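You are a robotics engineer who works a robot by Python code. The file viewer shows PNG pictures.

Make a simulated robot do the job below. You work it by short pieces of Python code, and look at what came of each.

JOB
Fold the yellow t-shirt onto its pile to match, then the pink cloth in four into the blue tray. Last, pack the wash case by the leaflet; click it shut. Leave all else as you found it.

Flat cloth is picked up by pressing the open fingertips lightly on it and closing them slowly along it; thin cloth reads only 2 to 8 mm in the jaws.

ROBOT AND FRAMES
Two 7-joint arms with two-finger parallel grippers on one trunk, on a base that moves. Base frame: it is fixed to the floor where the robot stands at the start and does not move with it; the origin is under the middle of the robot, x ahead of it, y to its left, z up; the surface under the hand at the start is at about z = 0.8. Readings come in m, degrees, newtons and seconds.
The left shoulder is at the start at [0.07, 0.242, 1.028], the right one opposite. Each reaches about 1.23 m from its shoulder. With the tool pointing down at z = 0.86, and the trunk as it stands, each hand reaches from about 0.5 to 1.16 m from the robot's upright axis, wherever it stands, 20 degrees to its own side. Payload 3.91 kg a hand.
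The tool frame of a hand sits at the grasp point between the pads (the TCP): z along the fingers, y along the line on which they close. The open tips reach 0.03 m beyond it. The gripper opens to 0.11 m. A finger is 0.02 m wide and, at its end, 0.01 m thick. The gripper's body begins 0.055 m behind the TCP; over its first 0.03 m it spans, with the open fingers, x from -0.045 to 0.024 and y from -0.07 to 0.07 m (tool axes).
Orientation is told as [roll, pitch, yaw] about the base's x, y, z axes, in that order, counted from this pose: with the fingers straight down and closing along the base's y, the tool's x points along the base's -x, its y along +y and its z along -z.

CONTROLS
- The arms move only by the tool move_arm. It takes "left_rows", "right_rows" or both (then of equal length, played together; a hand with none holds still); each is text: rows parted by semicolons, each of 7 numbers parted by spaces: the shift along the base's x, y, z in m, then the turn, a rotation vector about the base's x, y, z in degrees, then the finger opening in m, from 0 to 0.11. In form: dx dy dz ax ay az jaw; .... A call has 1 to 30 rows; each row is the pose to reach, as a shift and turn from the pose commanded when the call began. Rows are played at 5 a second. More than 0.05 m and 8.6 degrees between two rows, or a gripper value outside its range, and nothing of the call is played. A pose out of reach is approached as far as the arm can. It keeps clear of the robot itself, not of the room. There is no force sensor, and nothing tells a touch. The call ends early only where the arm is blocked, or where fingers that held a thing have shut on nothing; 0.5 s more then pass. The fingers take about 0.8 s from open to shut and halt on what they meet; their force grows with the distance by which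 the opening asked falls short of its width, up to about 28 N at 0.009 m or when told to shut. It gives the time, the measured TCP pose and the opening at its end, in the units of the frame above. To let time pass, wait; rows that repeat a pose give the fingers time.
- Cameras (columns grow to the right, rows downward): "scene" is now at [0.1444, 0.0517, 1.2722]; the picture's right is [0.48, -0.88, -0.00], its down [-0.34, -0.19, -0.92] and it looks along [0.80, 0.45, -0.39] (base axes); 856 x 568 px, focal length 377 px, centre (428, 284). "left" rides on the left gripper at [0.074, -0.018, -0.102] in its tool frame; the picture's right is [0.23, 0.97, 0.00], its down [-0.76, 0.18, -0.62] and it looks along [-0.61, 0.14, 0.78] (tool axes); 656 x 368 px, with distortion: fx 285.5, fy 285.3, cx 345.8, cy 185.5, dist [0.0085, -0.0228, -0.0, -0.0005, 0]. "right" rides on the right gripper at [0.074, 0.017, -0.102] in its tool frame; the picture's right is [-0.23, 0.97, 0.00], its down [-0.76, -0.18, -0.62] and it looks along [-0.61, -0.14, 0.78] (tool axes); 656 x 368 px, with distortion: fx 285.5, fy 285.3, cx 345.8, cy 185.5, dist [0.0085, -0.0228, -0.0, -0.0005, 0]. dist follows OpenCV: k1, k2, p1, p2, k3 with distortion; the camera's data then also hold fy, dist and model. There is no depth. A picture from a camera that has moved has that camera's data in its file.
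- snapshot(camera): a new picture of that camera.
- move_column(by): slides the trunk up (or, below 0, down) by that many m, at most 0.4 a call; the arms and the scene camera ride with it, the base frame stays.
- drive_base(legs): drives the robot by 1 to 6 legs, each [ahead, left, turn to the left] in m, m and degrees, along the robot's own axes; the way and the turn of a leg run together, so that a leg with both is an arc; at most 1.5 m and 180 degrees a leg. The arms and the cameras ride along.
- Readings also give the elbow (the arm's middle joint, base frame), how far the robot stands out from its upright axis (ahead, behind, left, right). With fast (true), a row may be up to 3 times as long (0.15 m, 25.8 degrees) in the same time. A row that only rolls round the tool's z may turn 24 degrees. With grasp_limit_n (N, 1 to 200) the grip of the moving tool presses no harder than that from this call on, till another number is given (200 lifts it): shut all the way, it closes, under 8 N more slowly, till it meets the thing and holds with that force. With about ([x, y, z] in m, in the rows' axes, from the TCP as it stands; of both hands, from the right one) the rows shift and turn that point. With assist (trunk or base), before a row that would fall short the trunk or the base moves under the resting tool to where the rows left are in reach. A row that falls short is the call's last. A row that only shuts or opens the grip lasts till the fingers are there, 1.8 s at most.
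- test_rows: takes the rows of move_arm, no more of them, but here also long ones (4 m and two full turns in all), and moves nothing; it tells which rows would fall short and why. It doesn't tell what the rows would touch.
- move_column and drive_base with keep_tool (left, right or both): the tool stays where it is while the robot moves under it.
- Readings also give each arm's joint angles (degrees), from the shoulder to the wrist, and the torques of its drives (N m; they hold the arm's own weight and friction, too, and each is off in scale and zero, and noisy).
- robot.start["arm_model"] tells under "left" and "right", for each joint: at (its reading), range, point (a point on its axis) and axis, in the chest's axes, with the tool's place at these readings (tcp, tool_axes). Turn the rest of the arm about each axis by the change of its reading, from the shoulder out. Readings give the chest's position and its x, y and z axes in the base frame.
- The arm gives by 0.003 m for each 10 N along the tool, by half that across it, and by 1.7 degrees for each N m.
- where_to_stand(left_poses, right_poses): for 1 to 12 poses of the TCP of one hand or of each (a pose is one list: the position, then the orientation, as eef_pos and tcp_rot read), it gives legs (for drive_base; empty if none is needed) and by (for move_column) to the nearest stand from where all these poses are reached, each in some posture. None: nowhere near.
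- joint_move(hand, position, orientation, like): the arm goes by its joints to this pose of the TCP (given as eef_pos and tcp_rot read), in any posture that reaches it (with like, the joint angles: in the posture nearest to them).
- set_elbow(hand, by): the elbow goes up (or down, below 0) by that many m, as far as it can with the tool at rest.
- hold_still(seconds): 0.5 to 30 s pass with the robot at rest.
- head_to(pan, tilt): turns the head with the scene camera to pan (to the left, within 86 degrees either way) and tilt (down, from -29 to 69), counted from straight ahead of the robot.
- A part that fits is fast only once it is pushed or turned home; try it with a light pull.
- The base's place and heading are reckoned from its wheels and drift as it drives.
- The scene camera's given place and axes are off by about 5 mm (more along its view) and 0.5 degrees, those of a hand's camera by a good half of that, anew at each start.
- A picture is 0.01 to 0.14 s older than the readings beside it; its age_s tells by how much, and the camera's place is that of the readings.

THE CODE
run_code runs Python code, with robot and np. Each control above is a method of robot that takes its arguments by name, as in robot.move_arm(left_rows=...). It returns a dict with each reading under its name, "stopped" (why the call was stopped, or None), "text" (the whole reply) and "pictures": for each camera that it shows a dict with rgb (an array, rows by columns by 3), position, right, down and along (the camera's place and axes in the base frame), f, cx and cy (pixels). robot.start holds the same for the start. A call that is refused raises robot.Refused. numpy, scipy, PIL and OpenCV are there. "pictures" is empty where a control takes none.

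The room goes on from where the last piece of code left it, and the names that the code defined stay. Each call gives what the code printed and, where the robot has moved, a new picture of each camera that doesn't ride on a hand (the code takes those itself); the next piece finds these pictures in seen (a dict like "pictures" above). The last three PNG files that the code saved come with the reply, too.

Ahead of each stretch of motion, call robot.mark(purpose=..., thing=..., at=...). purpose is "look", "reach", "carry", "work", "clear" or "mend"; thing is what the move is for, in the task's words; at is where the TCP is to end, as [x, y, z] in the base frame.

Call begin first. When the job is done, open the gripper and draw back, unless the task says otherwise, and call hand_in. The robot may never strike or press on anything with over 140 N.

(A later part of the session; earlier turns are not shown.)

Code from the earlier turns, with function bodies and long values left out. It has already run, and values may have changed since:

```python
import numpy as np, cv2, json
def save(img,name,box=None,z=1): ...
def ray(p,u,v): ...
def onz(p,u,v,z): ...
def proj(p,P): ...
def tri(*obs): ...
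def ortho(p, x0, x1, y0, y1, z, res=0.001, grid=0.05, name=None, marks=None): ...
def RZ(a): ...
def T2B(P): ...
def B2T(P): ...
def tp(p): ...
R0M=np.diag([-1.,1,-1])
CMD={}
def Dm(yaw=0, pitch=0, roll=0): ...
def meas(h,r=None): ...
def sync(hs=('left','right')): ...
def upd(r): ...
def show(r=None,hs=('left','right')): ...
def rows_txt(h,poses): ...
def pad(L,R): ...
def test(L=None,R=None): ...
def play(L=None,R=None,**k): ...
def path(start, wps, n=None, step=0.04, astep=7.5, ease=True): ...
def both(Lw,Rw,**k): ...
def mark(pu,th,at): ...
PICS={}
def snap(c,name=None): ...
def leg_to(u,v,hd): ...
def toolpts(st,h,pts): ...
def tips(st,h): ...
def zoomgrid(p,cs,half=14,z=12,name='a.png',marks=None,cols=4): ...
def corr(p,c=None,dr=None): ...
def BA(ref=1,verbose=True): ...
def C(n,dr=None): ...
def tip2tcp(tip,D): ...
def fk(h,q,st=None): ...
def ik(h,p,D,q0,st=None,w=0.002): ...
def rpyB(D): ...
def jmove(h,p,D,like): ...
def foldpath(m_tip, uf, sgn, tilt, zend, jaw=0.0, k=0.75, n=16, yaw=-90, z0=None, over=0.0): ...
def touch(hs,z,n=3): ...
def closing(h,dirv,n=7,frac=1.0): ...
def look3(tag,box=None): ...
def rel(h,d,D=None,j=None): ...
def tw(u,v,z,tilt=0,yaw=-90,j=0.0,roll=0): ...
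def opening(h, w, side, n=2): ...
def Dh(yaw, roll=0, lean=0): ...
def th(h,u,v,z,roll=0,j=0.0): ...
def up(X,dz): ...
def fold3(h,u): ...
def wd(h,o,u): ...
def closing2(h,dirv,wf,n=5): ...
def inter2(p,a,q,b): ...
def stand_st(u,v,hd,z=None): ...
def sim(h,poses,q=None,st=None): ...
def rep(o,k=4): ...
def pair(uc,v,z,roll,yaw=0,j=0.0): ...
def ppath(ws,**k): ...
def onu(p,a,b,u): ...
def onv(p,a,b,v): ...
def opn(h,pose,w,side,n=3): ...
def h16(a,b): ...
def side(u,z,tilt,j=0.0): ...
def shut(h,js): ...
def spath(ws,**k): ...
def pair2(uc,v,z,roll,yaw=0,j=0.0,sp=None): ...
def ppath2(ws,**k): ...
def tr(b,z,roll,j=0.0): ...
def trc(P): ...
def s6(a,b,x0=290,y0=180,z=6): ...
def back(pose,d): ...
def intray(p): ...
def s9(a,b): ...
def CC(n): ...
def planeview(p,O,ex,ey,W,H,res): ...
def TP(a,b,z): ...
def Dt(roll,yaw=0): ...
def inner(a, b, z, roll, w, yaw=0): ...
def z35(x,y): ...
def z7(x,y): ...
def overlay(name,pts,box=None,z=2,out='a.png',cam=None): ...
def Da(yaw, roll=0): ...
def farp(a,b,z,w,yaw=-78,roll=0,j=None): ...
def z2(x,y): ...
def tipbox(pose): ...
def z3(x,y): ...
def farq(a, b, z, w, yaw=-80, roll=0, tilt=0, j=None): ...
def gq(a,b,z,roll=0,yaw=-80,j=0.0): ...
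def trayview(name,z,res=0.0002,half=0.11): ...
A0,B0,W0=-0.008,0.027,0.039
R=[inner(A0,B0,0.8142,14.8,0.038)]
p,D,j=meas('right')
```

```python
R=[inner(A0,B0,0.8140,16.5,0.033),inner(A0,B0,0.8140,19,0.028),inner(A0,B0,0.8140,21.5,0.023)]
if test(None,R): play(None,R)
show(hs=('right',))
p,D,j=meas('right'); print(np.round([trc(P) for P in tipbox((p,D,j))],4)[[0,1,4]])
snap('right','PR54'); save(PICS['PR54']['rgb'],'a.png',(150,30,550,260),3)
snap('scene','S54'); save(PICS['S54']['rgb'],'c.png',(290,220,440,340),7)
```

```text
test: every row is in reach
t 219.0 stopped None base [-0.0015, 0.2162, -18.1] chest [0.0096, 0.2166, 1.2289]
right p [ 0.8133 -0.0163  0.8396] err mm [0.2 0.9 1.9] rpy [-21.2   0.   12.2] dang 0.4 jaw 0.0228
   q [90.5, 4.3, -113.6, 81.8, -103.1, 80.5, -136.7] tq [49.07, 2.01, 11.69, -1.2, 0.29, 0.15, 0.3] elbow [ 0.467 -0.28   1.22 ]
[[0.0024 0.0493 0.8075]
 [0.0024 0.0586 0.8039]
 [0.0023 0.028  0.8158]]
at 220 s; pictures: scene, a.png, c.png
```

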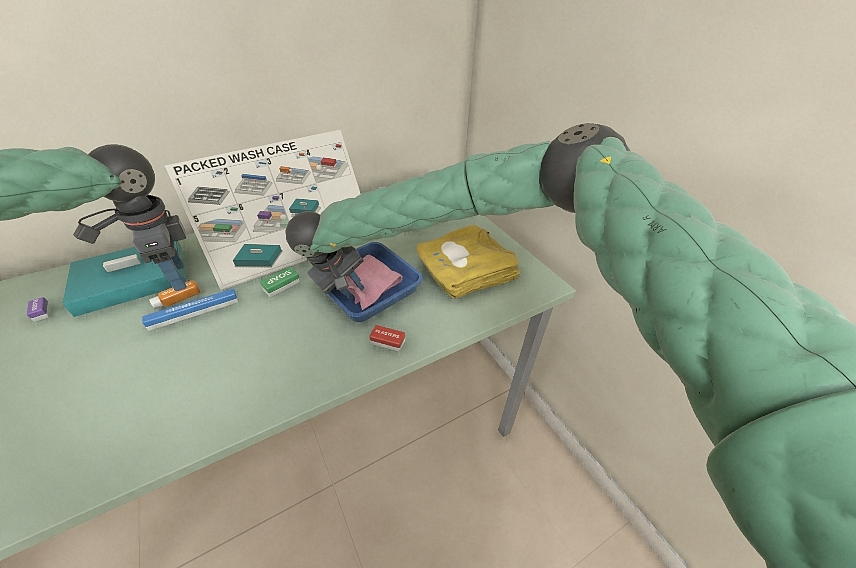

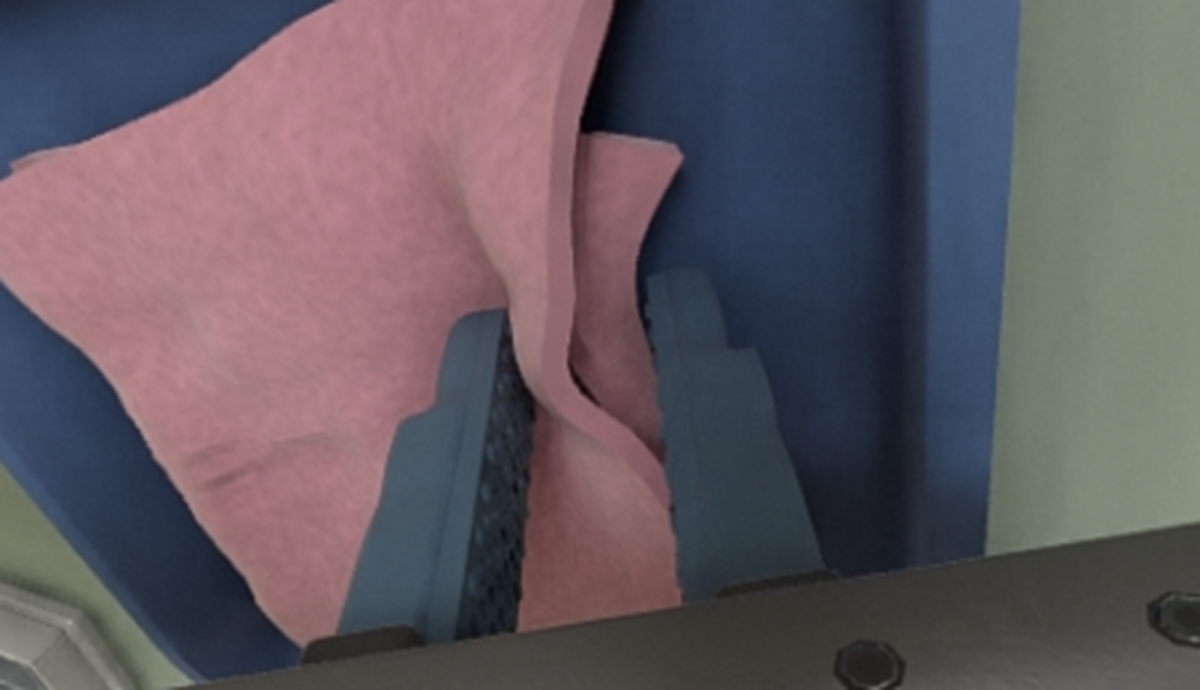

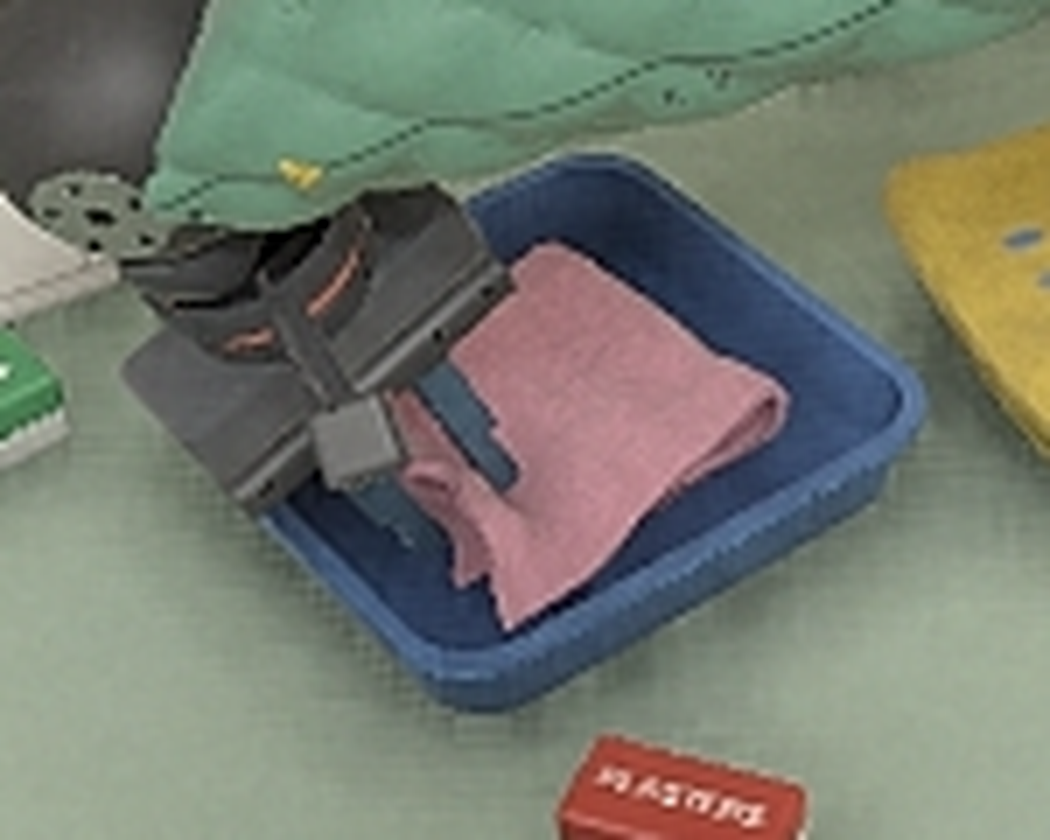

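```python
R=[inner(A0,B0,0.8142,22,0.018),inner(A0,B0,0.8146,22,0.013)]
p,D,_=inner(A0,B0,0.8150,22,0.009); R+=[(p,D,0.0)]*3
if test(None,R): play(None,R)
show(hs=('right',))
snap('right','PR55'); save(PICS['PR55']['rgb'],'b.png',(150,30,550,260),3)
def gb(a,b,z,roll,j=0.0,yaw=0):
    D=Dt(roll,yaw); M=D.as_matrix()@R0M
    return (TP(a,b,z)-0.03*M[:,2],D,j)
if meas('right')[2]>0.003:
    R=path(CMD['right'],[gb(A0,0.028,0.826,21),gb(A0+0.004,0.014,0.848,18)],n=6)
    if test(None,R):
        mark('mend','pink cloth: lay the top half back edge to edge',R[-1][0]); play(None,R)
    show(hs=('right',))
    snap('right','PR56'); save(PICS['PR56']['rgb'],'a.png',(150,0,550,260),3)
    snap('scene','S56'); save(PICS['S56']['rgb'],'c.png',(290,220,440,340),7)
```

```text
test: every row is in reach
t 220.9 stopped None base [-0.0015, 0.2162, -18.1] chest [0.0102, 0.2164, 1.2288]
right p [ 0.8144 -0.0229  0.8415] err mm [-0.1  0.4  0.4] rpy [-21.5  -0.1  12.2] dang 0.5 jaw 0.008
   q [90.8, 4.7, -113.7, 82.0, -103.3, 80.4, -136.9] tq [49.74, 1.87, 13.69, -1.38, -0.17, 0.28, 0.18] elbow [ 0.466 -0.283  1.222]
test: every row is in reach
t 222.4 stopped None base [-0.0015, 0.2162, -18.1] chest [0.0105, 0.216, 1.2275]
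right p [ 0.8229 -0.0415  0.876 ] err mm [ 0.4 -0.3 -0.5] rpy [-17.9   0.2  12.1] dang 0.4 jaw 0.0076
   q [92.8, 7.0, -111.9, 82.1, -99.1, 79.8, -140.7] tq [50.28, 1.83, 13.13, -0.73, 0.26, 0.26, -0.19] elbow [ 0.455 -0.302  1.241]
at 222 s; pictures: scene, b.png, a.png, c.png
```

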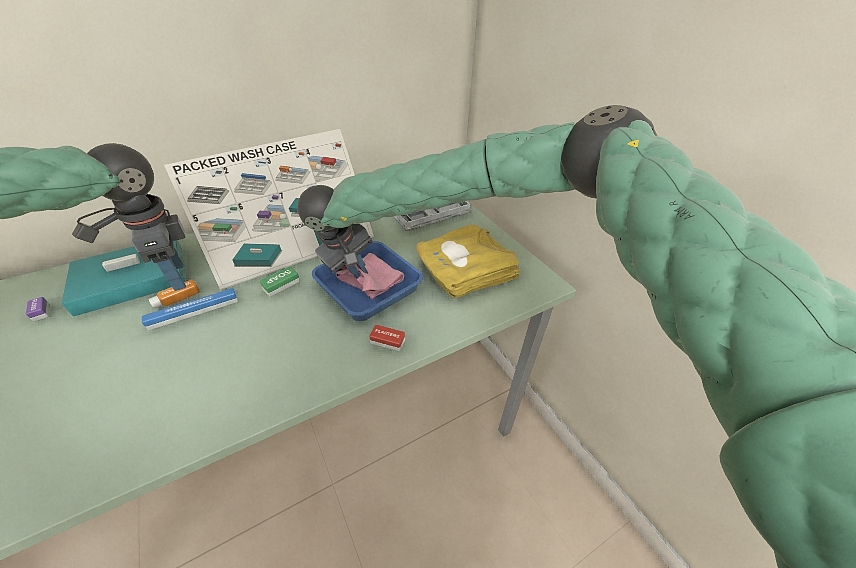

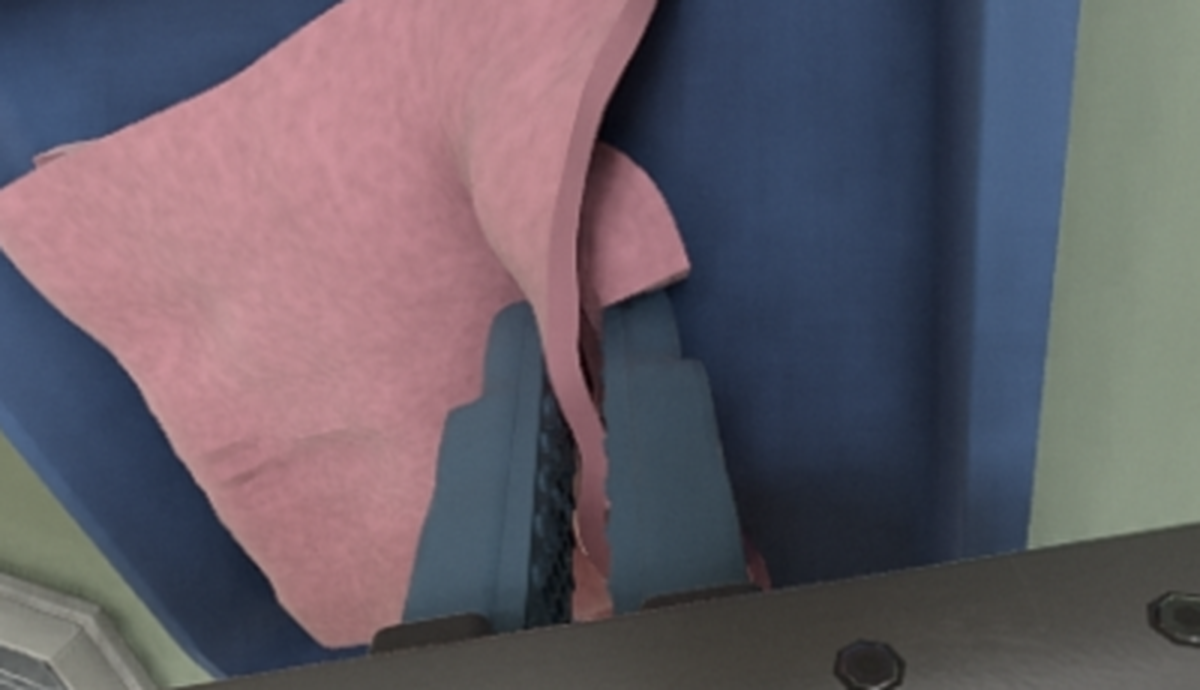

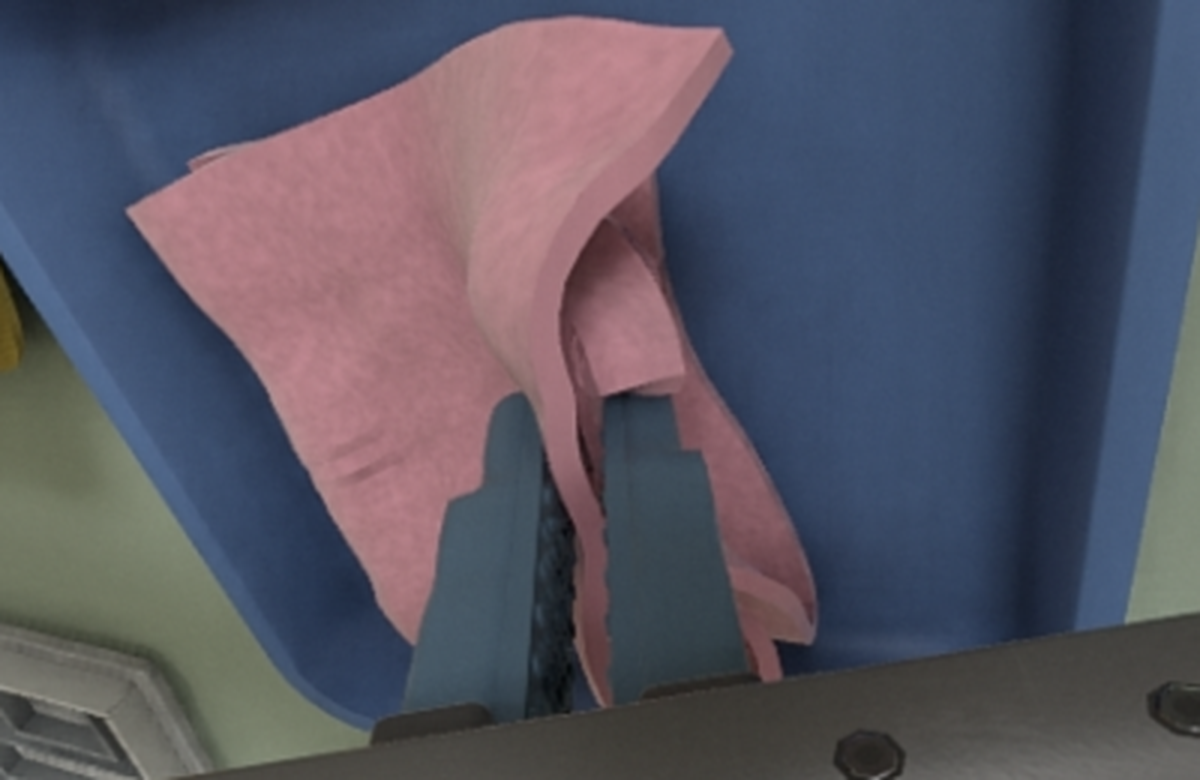

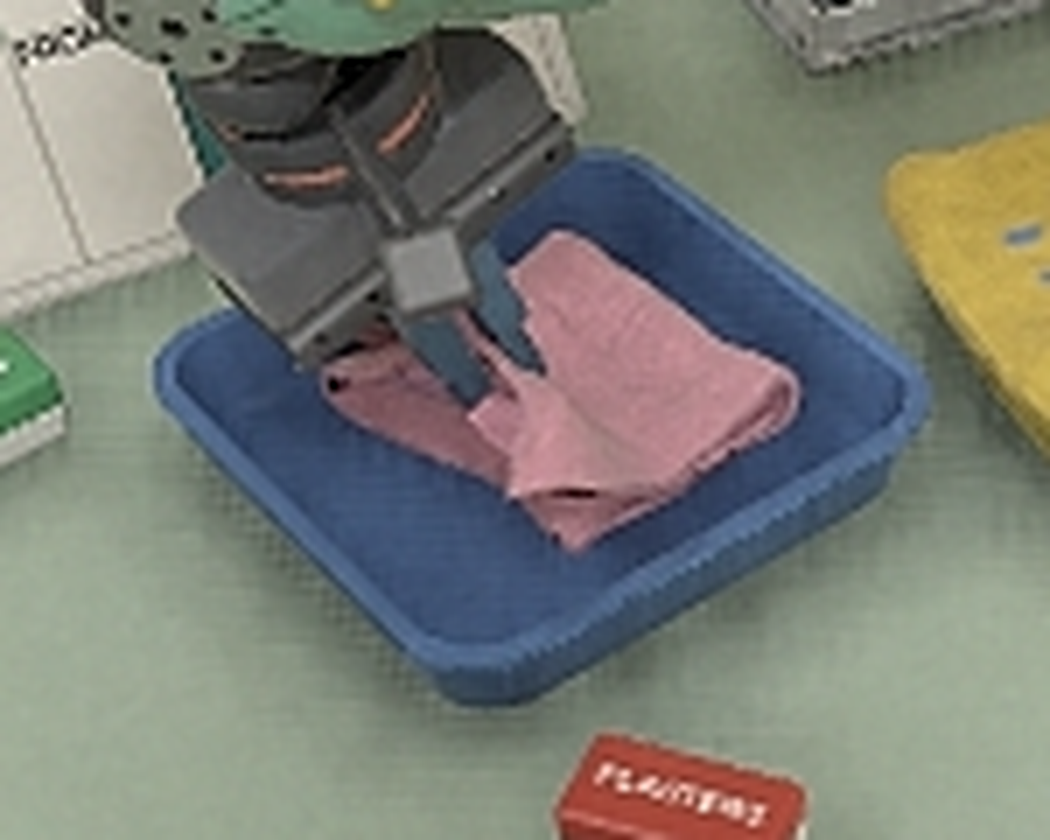

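```python
def z3b(x,y): return (150+(x+0.5)/3-0.5,(y+0.5)/3-0.5)
for nm,a,b in [('top near',(728,40),(508,492)),('2nd near',(682,378),(470,418)),('bottom far',(813,638),(322,378)),('fold near',(128,210),(797,385))]:
    X=tri((C('PR56'),*z3b(*a)),(C('S56'),*z7(*b))); print(nm,trc(X[0]),X[1])
for nm,b,z in [('bottom near',(570,550),0.808),('bottom mid',(470,472),0.808),('bottom mid2',(370,425),0.808),('fold near',(800,395),0.828)]:
    print(nm,trc(onz(C('S56'),*z7(*b),z)))
for a in [(655,180),(663,260),(700,370),(760,460),(810,580)]:
    print(a,trc(onz(C('PR56'),*z3b(*a),0.808)))
pts=[]
for s,z in [(0.105,0.837),(0.097,0.837)]:
    for t in np.linspace(-0.07,0.07,8):
        pts+=[TP(t,s,z),TP(t,-s,z),TP(s,t,z),TP(-s,t,z)]
overlay('PR56',pts)
save(PICS['S56']['rgb'],'c.png',(325,245,415,310),13)
```

```text
top near [-0.0609  0.0487  0.8599] [0.0001, 0.0001]
2nd near [-0.0158  0.0342  0.8526] [0.0001, 0.0001]
bottom far [0.0749 0.0432 0.8164] [0.0011, 0.0011]
fold near [-0.0499 -0.0779  0.829 ] [0.0019, 0.0019]
bottom near [-0.0494  0.0219  0.808 ]
bottom mid [0.0053 0.0262 0.808 ]
bottom mid2 [0.0491 0.0397 0.808 ]
fold near [-0.0558 -0.074   0.828 ]
(655, 180) [-0.033   0.0219  0.808 ]
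(663, 260) [-0.0179  0.0206  0.808 ]
(700, 370) [0.0063 0.0242 0.808 ]
(760, 460) [0.0295 0.0343 0.808 ]
(810, 580) [0.065  0.0425 0.808 ]
at 222 s; pictures: a.png, c.png
```

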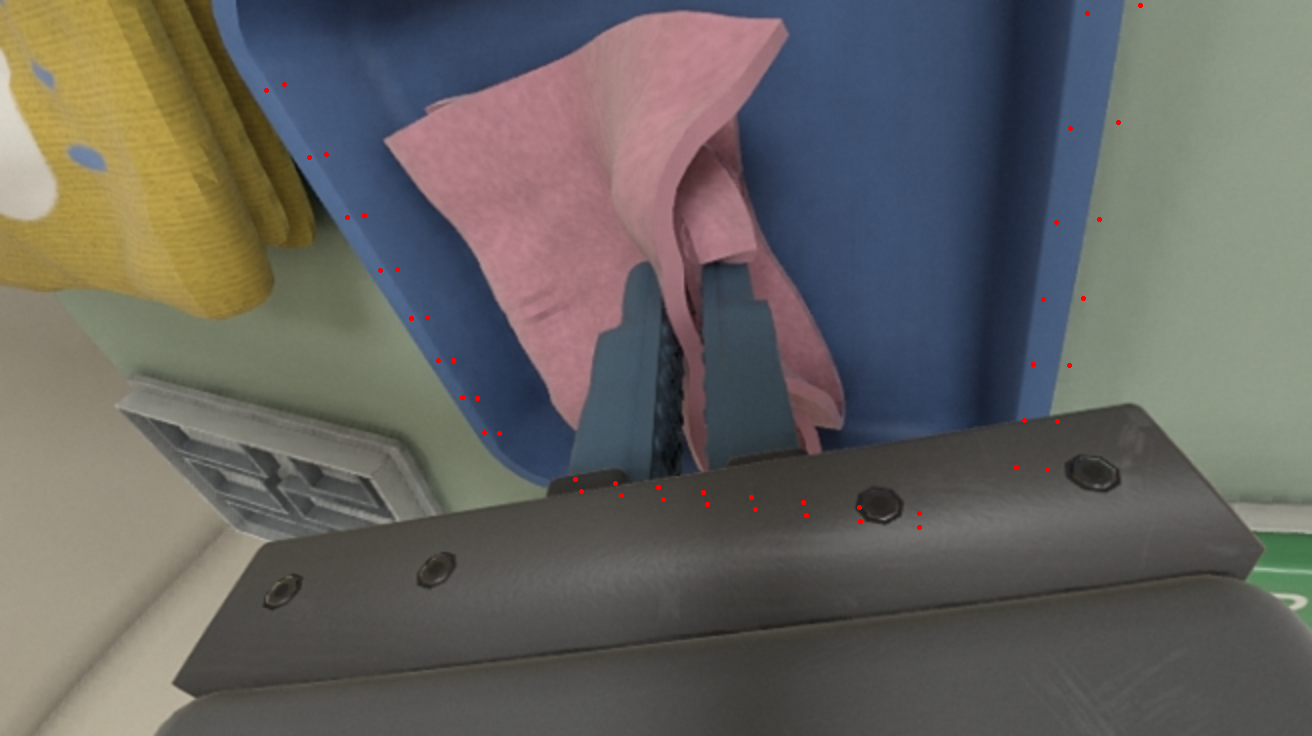

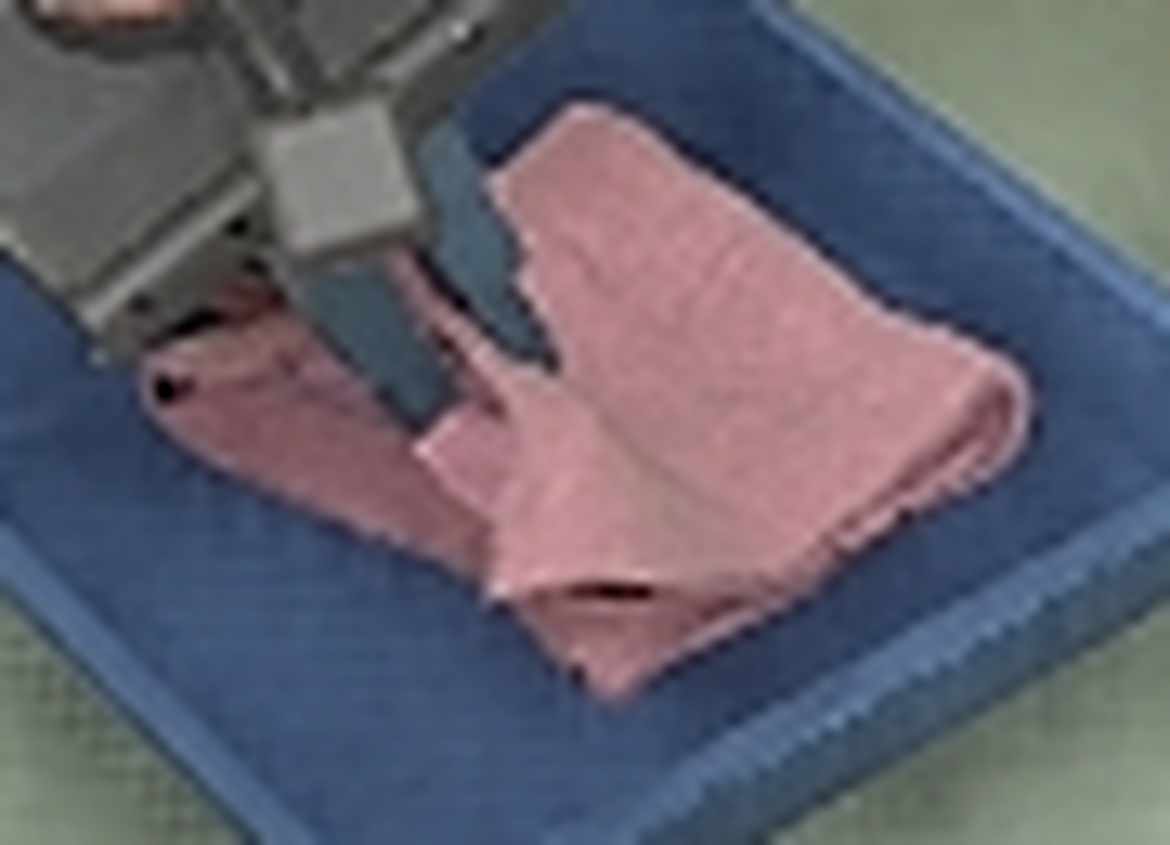

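```python
R=path(CMD['right'],[gb(0.003,-0.008,0.855,20,yaw=5),gb(0.005,-0.016,0.846,23,yaw=7),gb(0.005,-0.003,0.826,26,yaw=8)],n=10)
if test(None,R): play(None,R)
show(hs=('right',))
snap('right','PR57'); save(PICS['PR57']['rgb'],'a.png',(150,0,550,260),3)
snap('scene','S57'); save(PICS['S57']['rgb'],'c.png',(290,220,440,340),7)
```

```text
test: every row is in reach
t 224.8 stopped None base [-0.0015, 0.2162, -18.1] chest [0.0102, 0.2163, 1.2276]
right p [ 0.8325 -0.0527  0.8529] err mm [ 0.1 -0.2 -0.1] rpy [-25.7   0.2  20. ] dang 0.5 jaw 0.0076
   q [93.0, 5.2, -116.1, 81.7, -106.1, 78.5, -144.3] tq [48.65, 4.9, 13.16, -2.07, -0.14, -0.02, -0.09] elbow [ 0.463 -0.288  1.24 ]
at 225 s; pictures: scene, a.png, c.png
```

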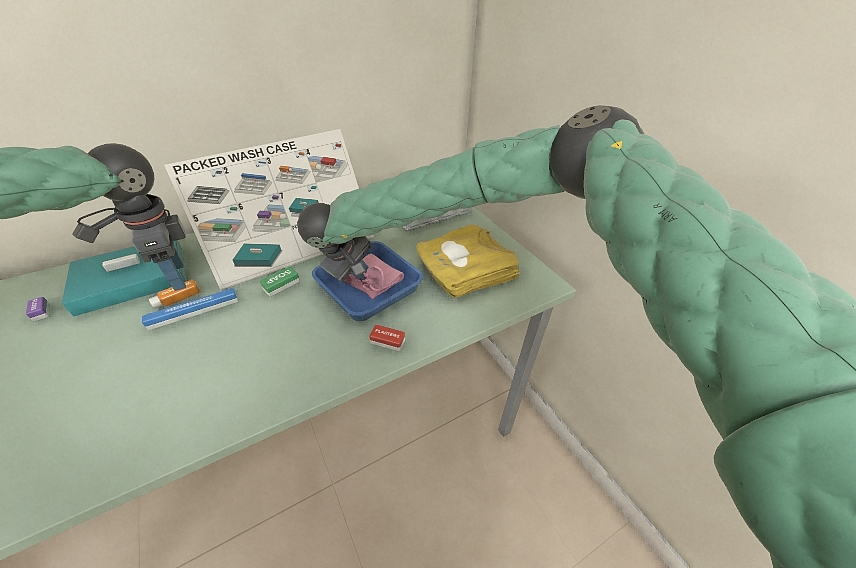

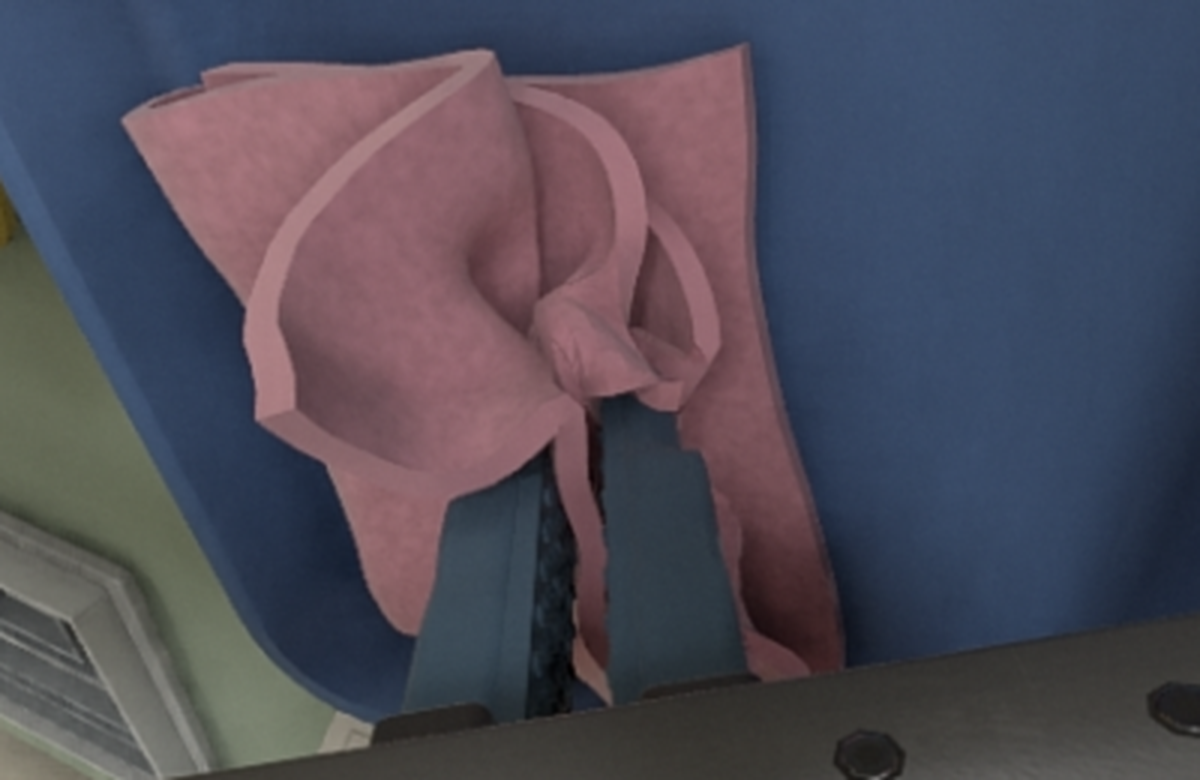

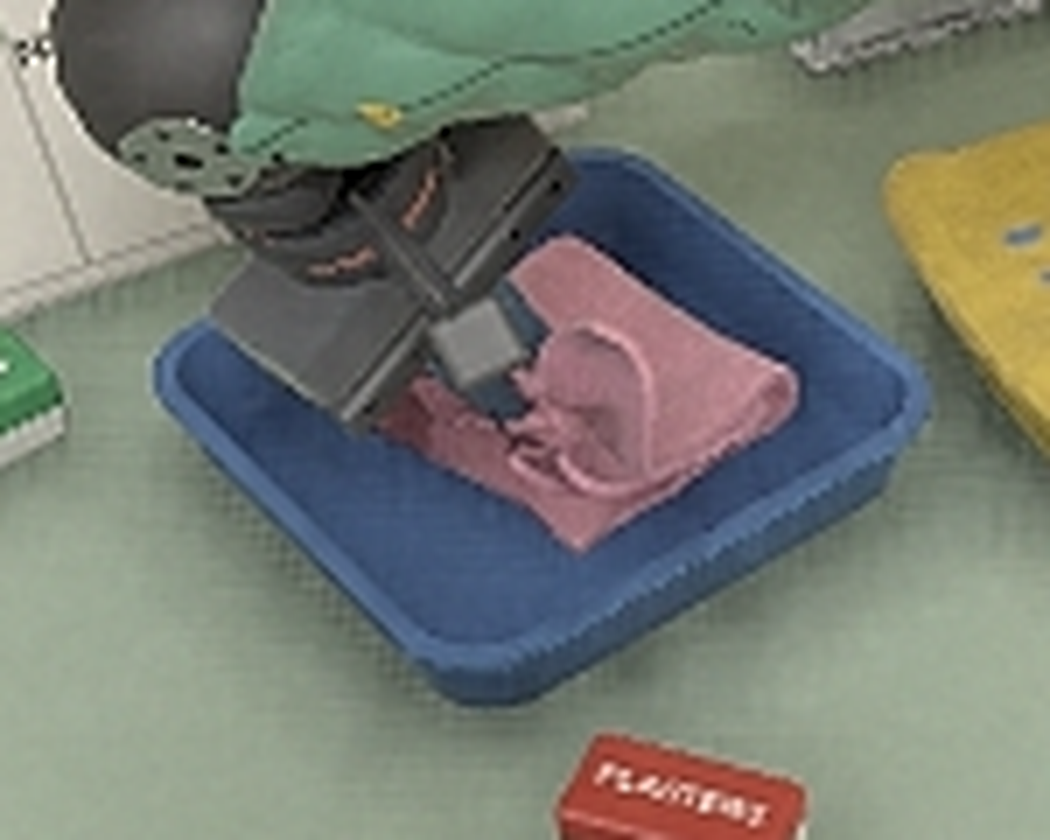

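```python
R=path(CMD['right'],[gb(0.005,0.012,0.860,30,yaw=8),gb(0.006,-0.012,0.895,24,yaw=7),gb(0.008,-0.045,0.913,14,yaw=7),gb(0.010,-0.074,0.910,5,yaw=7)],n=13)
if test(None,R): play(None,R)
show(hs=('right',))
snap('right','PR58'); save(PICS['PR58']['rgb'],'a.png',(150,0,550,260),3)
snap('scene','S58'); save(PICS['S58']['rgb'],'c.png',(290,200,440,340),7)
```

```text
test: every row is in reach
t 228.2 stopped None base [-0.0015, 0.2162, -18.1] chest [0.0106, 0.2152, 1.2275]
right p [ 0.8564 -0.1306  0.9395] err mm [ 0.3  0.1 -0.4] rpy [-4.7  0.2 19.2] dang 0.4 jaw 0.0068
   q [93.1, 14.5, -104.9, 76.3, -88.6, 78.0, -163.6] tq [55.43, 0.93, 15.42, 0.01, 0.26, -0.01, -0.02] elbow [ 0.417 -0.36   1.247]
at 228 s; pictures: scene, a.png, c.png
```

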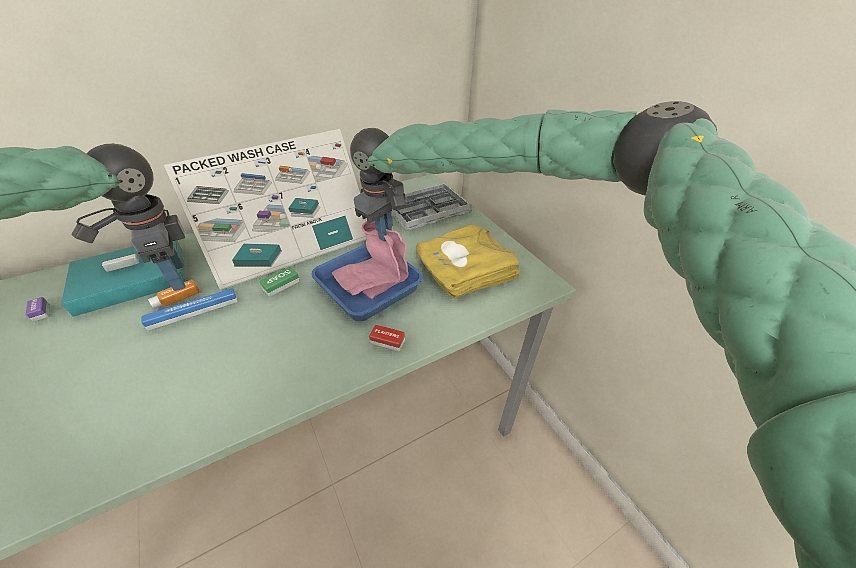

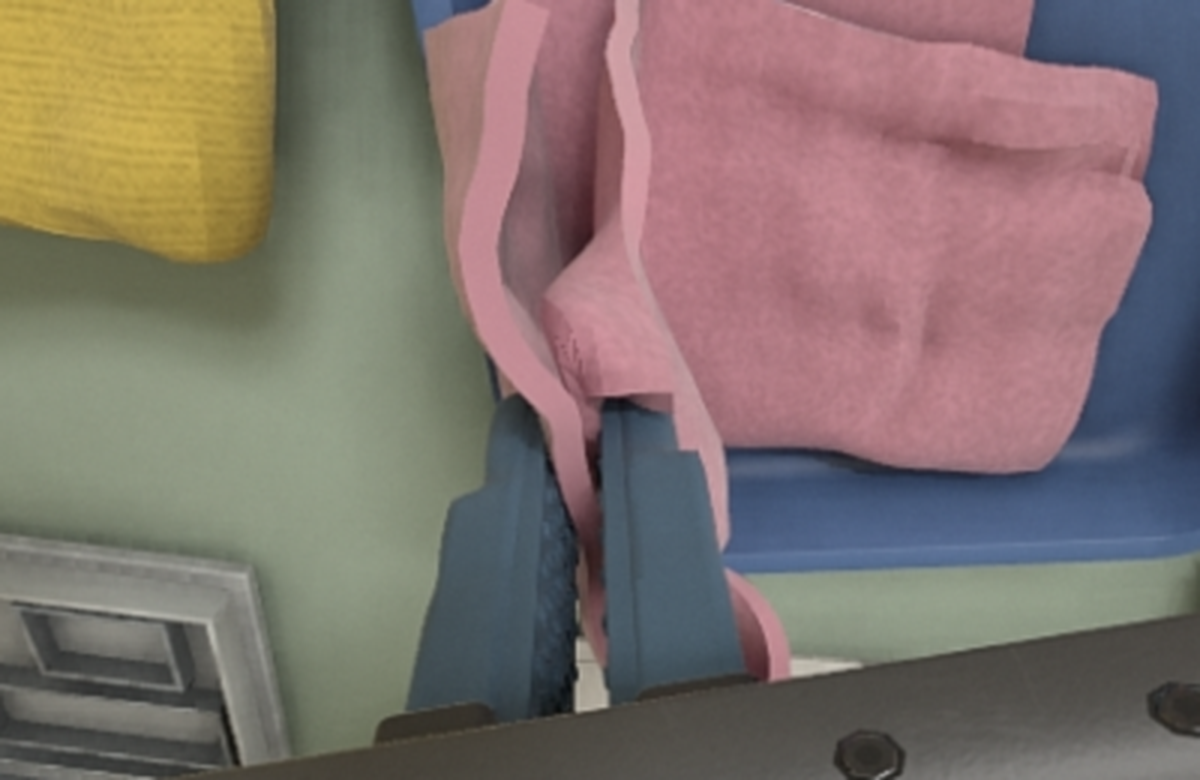

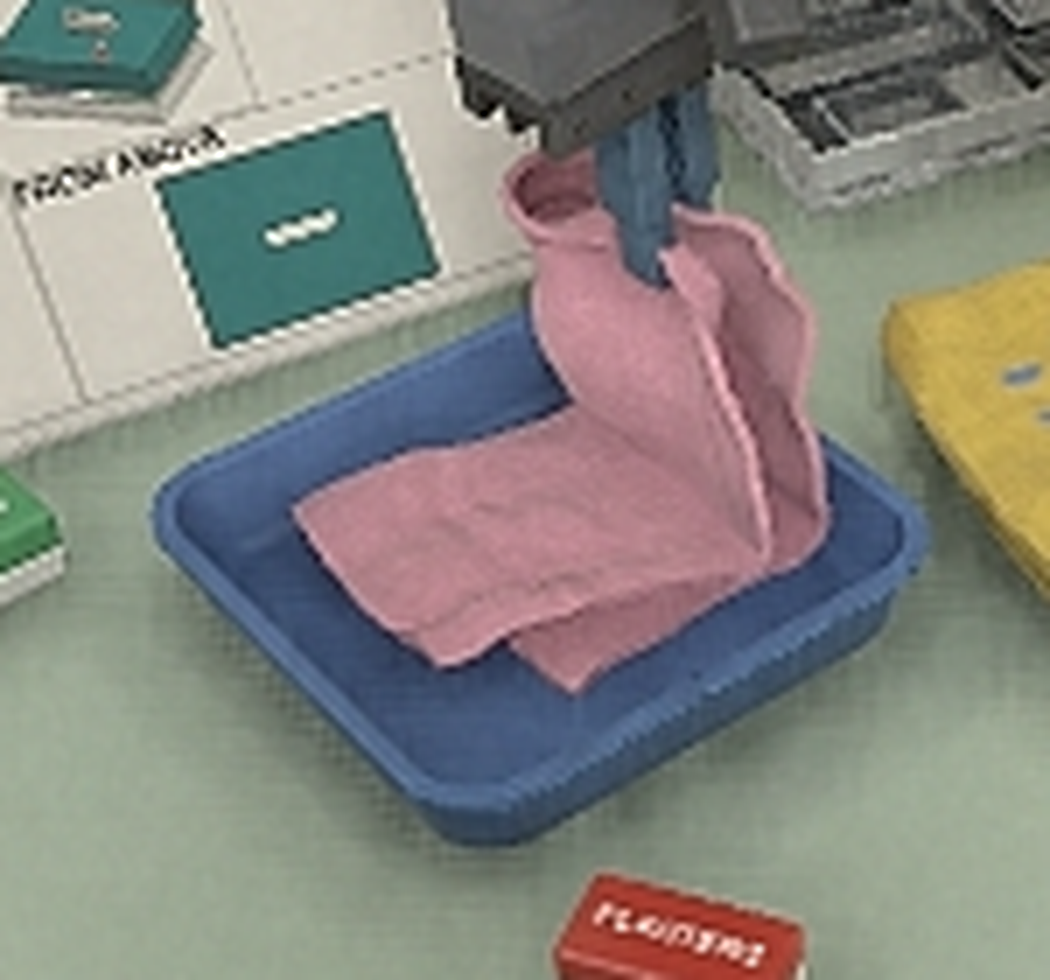

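```python
def z7b(x,y): return (290+(x+0.5)/7-0.5,200+(y+0.5)/7-0.5)
for nm,a,b in [('3rd near',(1155,82),(445,665)),('far',(1040,470),(295,510))]:
    X=tri((C('PR58'),*z3b(*a)),(C('S58'),*z7b(*b))); print(nm,trc(X[0]),X[1])
print('bottom near',trc(onz(C('S58'),*z7b(575,692),0.808)))
save(PICS['PR58']['rgb'],'a.png',None,2)
trayview('PR58',0.812,0.00025).save('b.png'); trayview('S58',0.811,0.00025).save('c.png')
```

```text
3rd near [-0.0167  0.0502  0.8141] [0.0009, 0.0009]
far [0.0877 0.0466 0.8136] [0.0011, 0.0011]
bottom near [-0.0517  0.0207  0.808 ]
at 228 s; pictures: a.png, b.png, c.png
```

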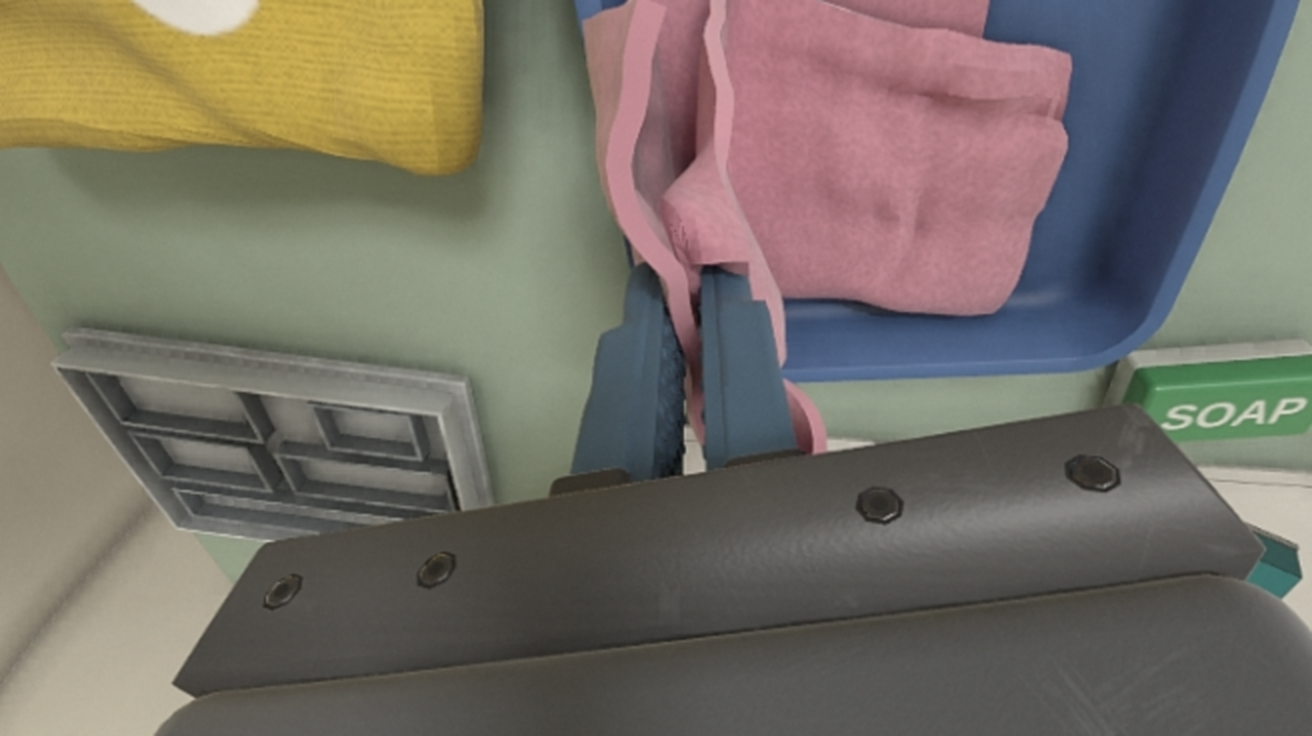

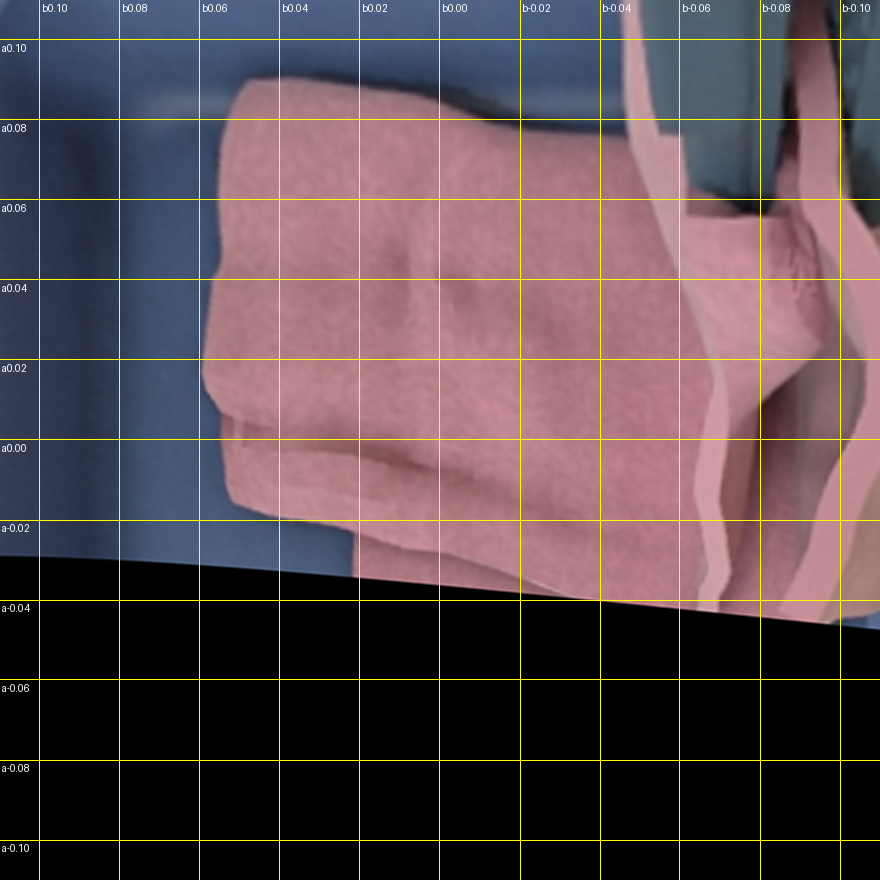

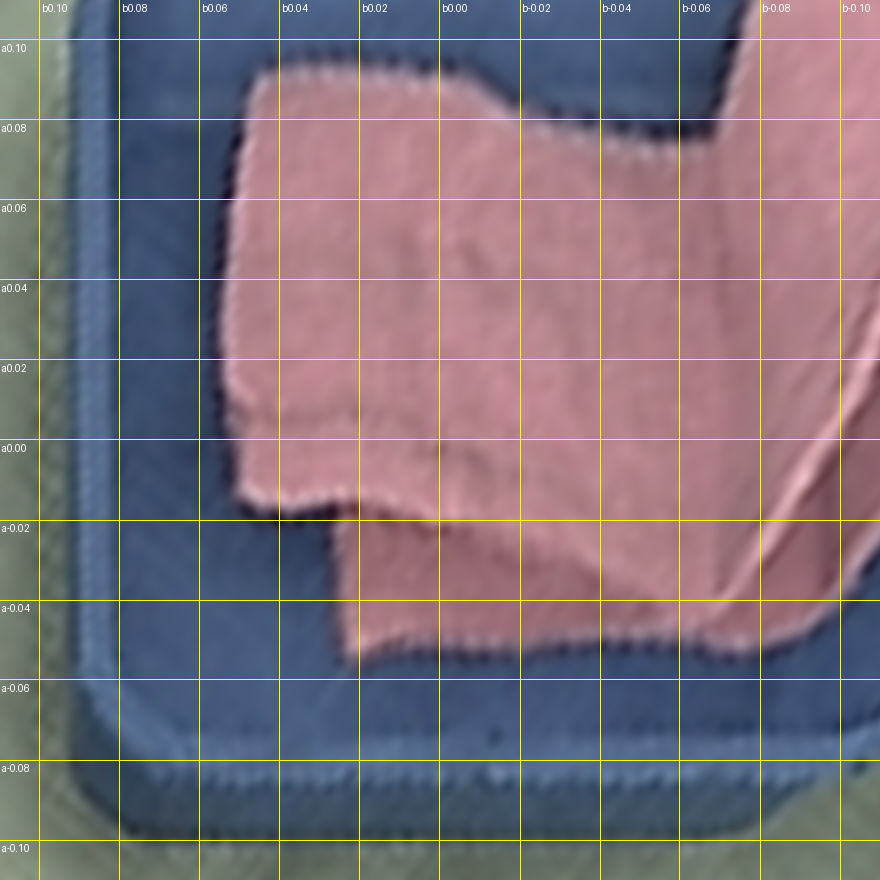

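```python
def lt(a,b,z,roll=18,yaw=-90,j=0.0):
    # closed left fingertips; (a,b,z) = the low (+b) edge of the tips
    D=Da(yaw,roll); M=D.as_matrix()@R0M
    tip=TP(a,b,z)-M[:,0]*0.008
    return (tip-0.03*M[:,2],D,j)
x=lt(-0.005,0.046,0.83); print(trc(x[0]),(x[1].as_matrix()@R0M).round(2), np.round([trc(P) for P in tipbox(x)],3))
L=path(CMD['left'],[(TP(-0.003,0.10,0.925),Da(-92,14),0.0),lt(-0.005,0.046,0.835)])
print(len(L)); rep(sim('left',L))
if test(L,None):
    mark('mend','pink cloth: draw the third layer\'s corner into line',L[-1][0]); play(L,None)
show()
snap('left','PL59'); save(PICS['PL59']['rgb'],'a.png',None,2)
snap('scene','S59'); save(PICS['S59']['rgb'],'c.png',(290,200,440,340),7)
```

```text
[-0.005   0.0477  0.861 ] [[-0.2   0.98  0.07]
 [ 0.93  0.21 -0.3 ]
 [-0.31 -0.   -0.95]] [[-0.005  0.029  0.836]
 [ 0.005  0.029  0.836]
 [-0.005  0.048  0.829]
 [ 0.005  0.048  0.829]
 [-0.005  0.029  0.836]
 [-0.015  0.029  0.836]
 [-0.005  0.048  0.829]
 [-0.015  0.048  0.829]]
11
   [ 110.   64. -122.  108.   95.  -74.  -22.] 0.0 [0.64  0.709 1.301]
   [ 106.   54. -119.  110.   93.  -64.   -4.] 0.0 [0.688 0.623 1.305]
   [  99.   43. -116.  105.   88.  -53.    9.] 0.0 [0.727 0.522 1.276]
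   [  95.   40. -116.  101.   86.  -49.   11.] 0.0 [0.734 0.495 1.251]
test: every row is in reach
t 231.7 stopped None base [-0.0015, 0.2162, -18.1] chest [0.0114, 0.2125, 1.2285]
left p [ 0.8161 -0.0173  0.8655] err mm [-0.2  0.3 -0.5] rpy [ -0.2 -18.1 -77.6] dang 0.2 jaw 0.0
   q [95.7, 40.1, -116.9, 101.8, 85.2, -48.4, 11.5] tq [69.5, -3.36, 20.02, -0.51, 0.26, 0.37, 0.25] elbow [0.73  0.499 1.256]
right p [ 0.8565 -0.131   0.9387] err mm [ 0.3 -0.3 -1.2] rpy [-4.7  0.2 19.3] dang 0.4 jaw 0.0068
   q [93.1, 14.4, -105.0, 76.4, -88.8, 78.0, -163.4] tq [55.42, 1.28, 12.55, 0.55, 0.01, 0.04, 0.16] elbow [ 0.418 -0.359  1.248]
at 232 s; pictures: scene, a.png, c.png
```

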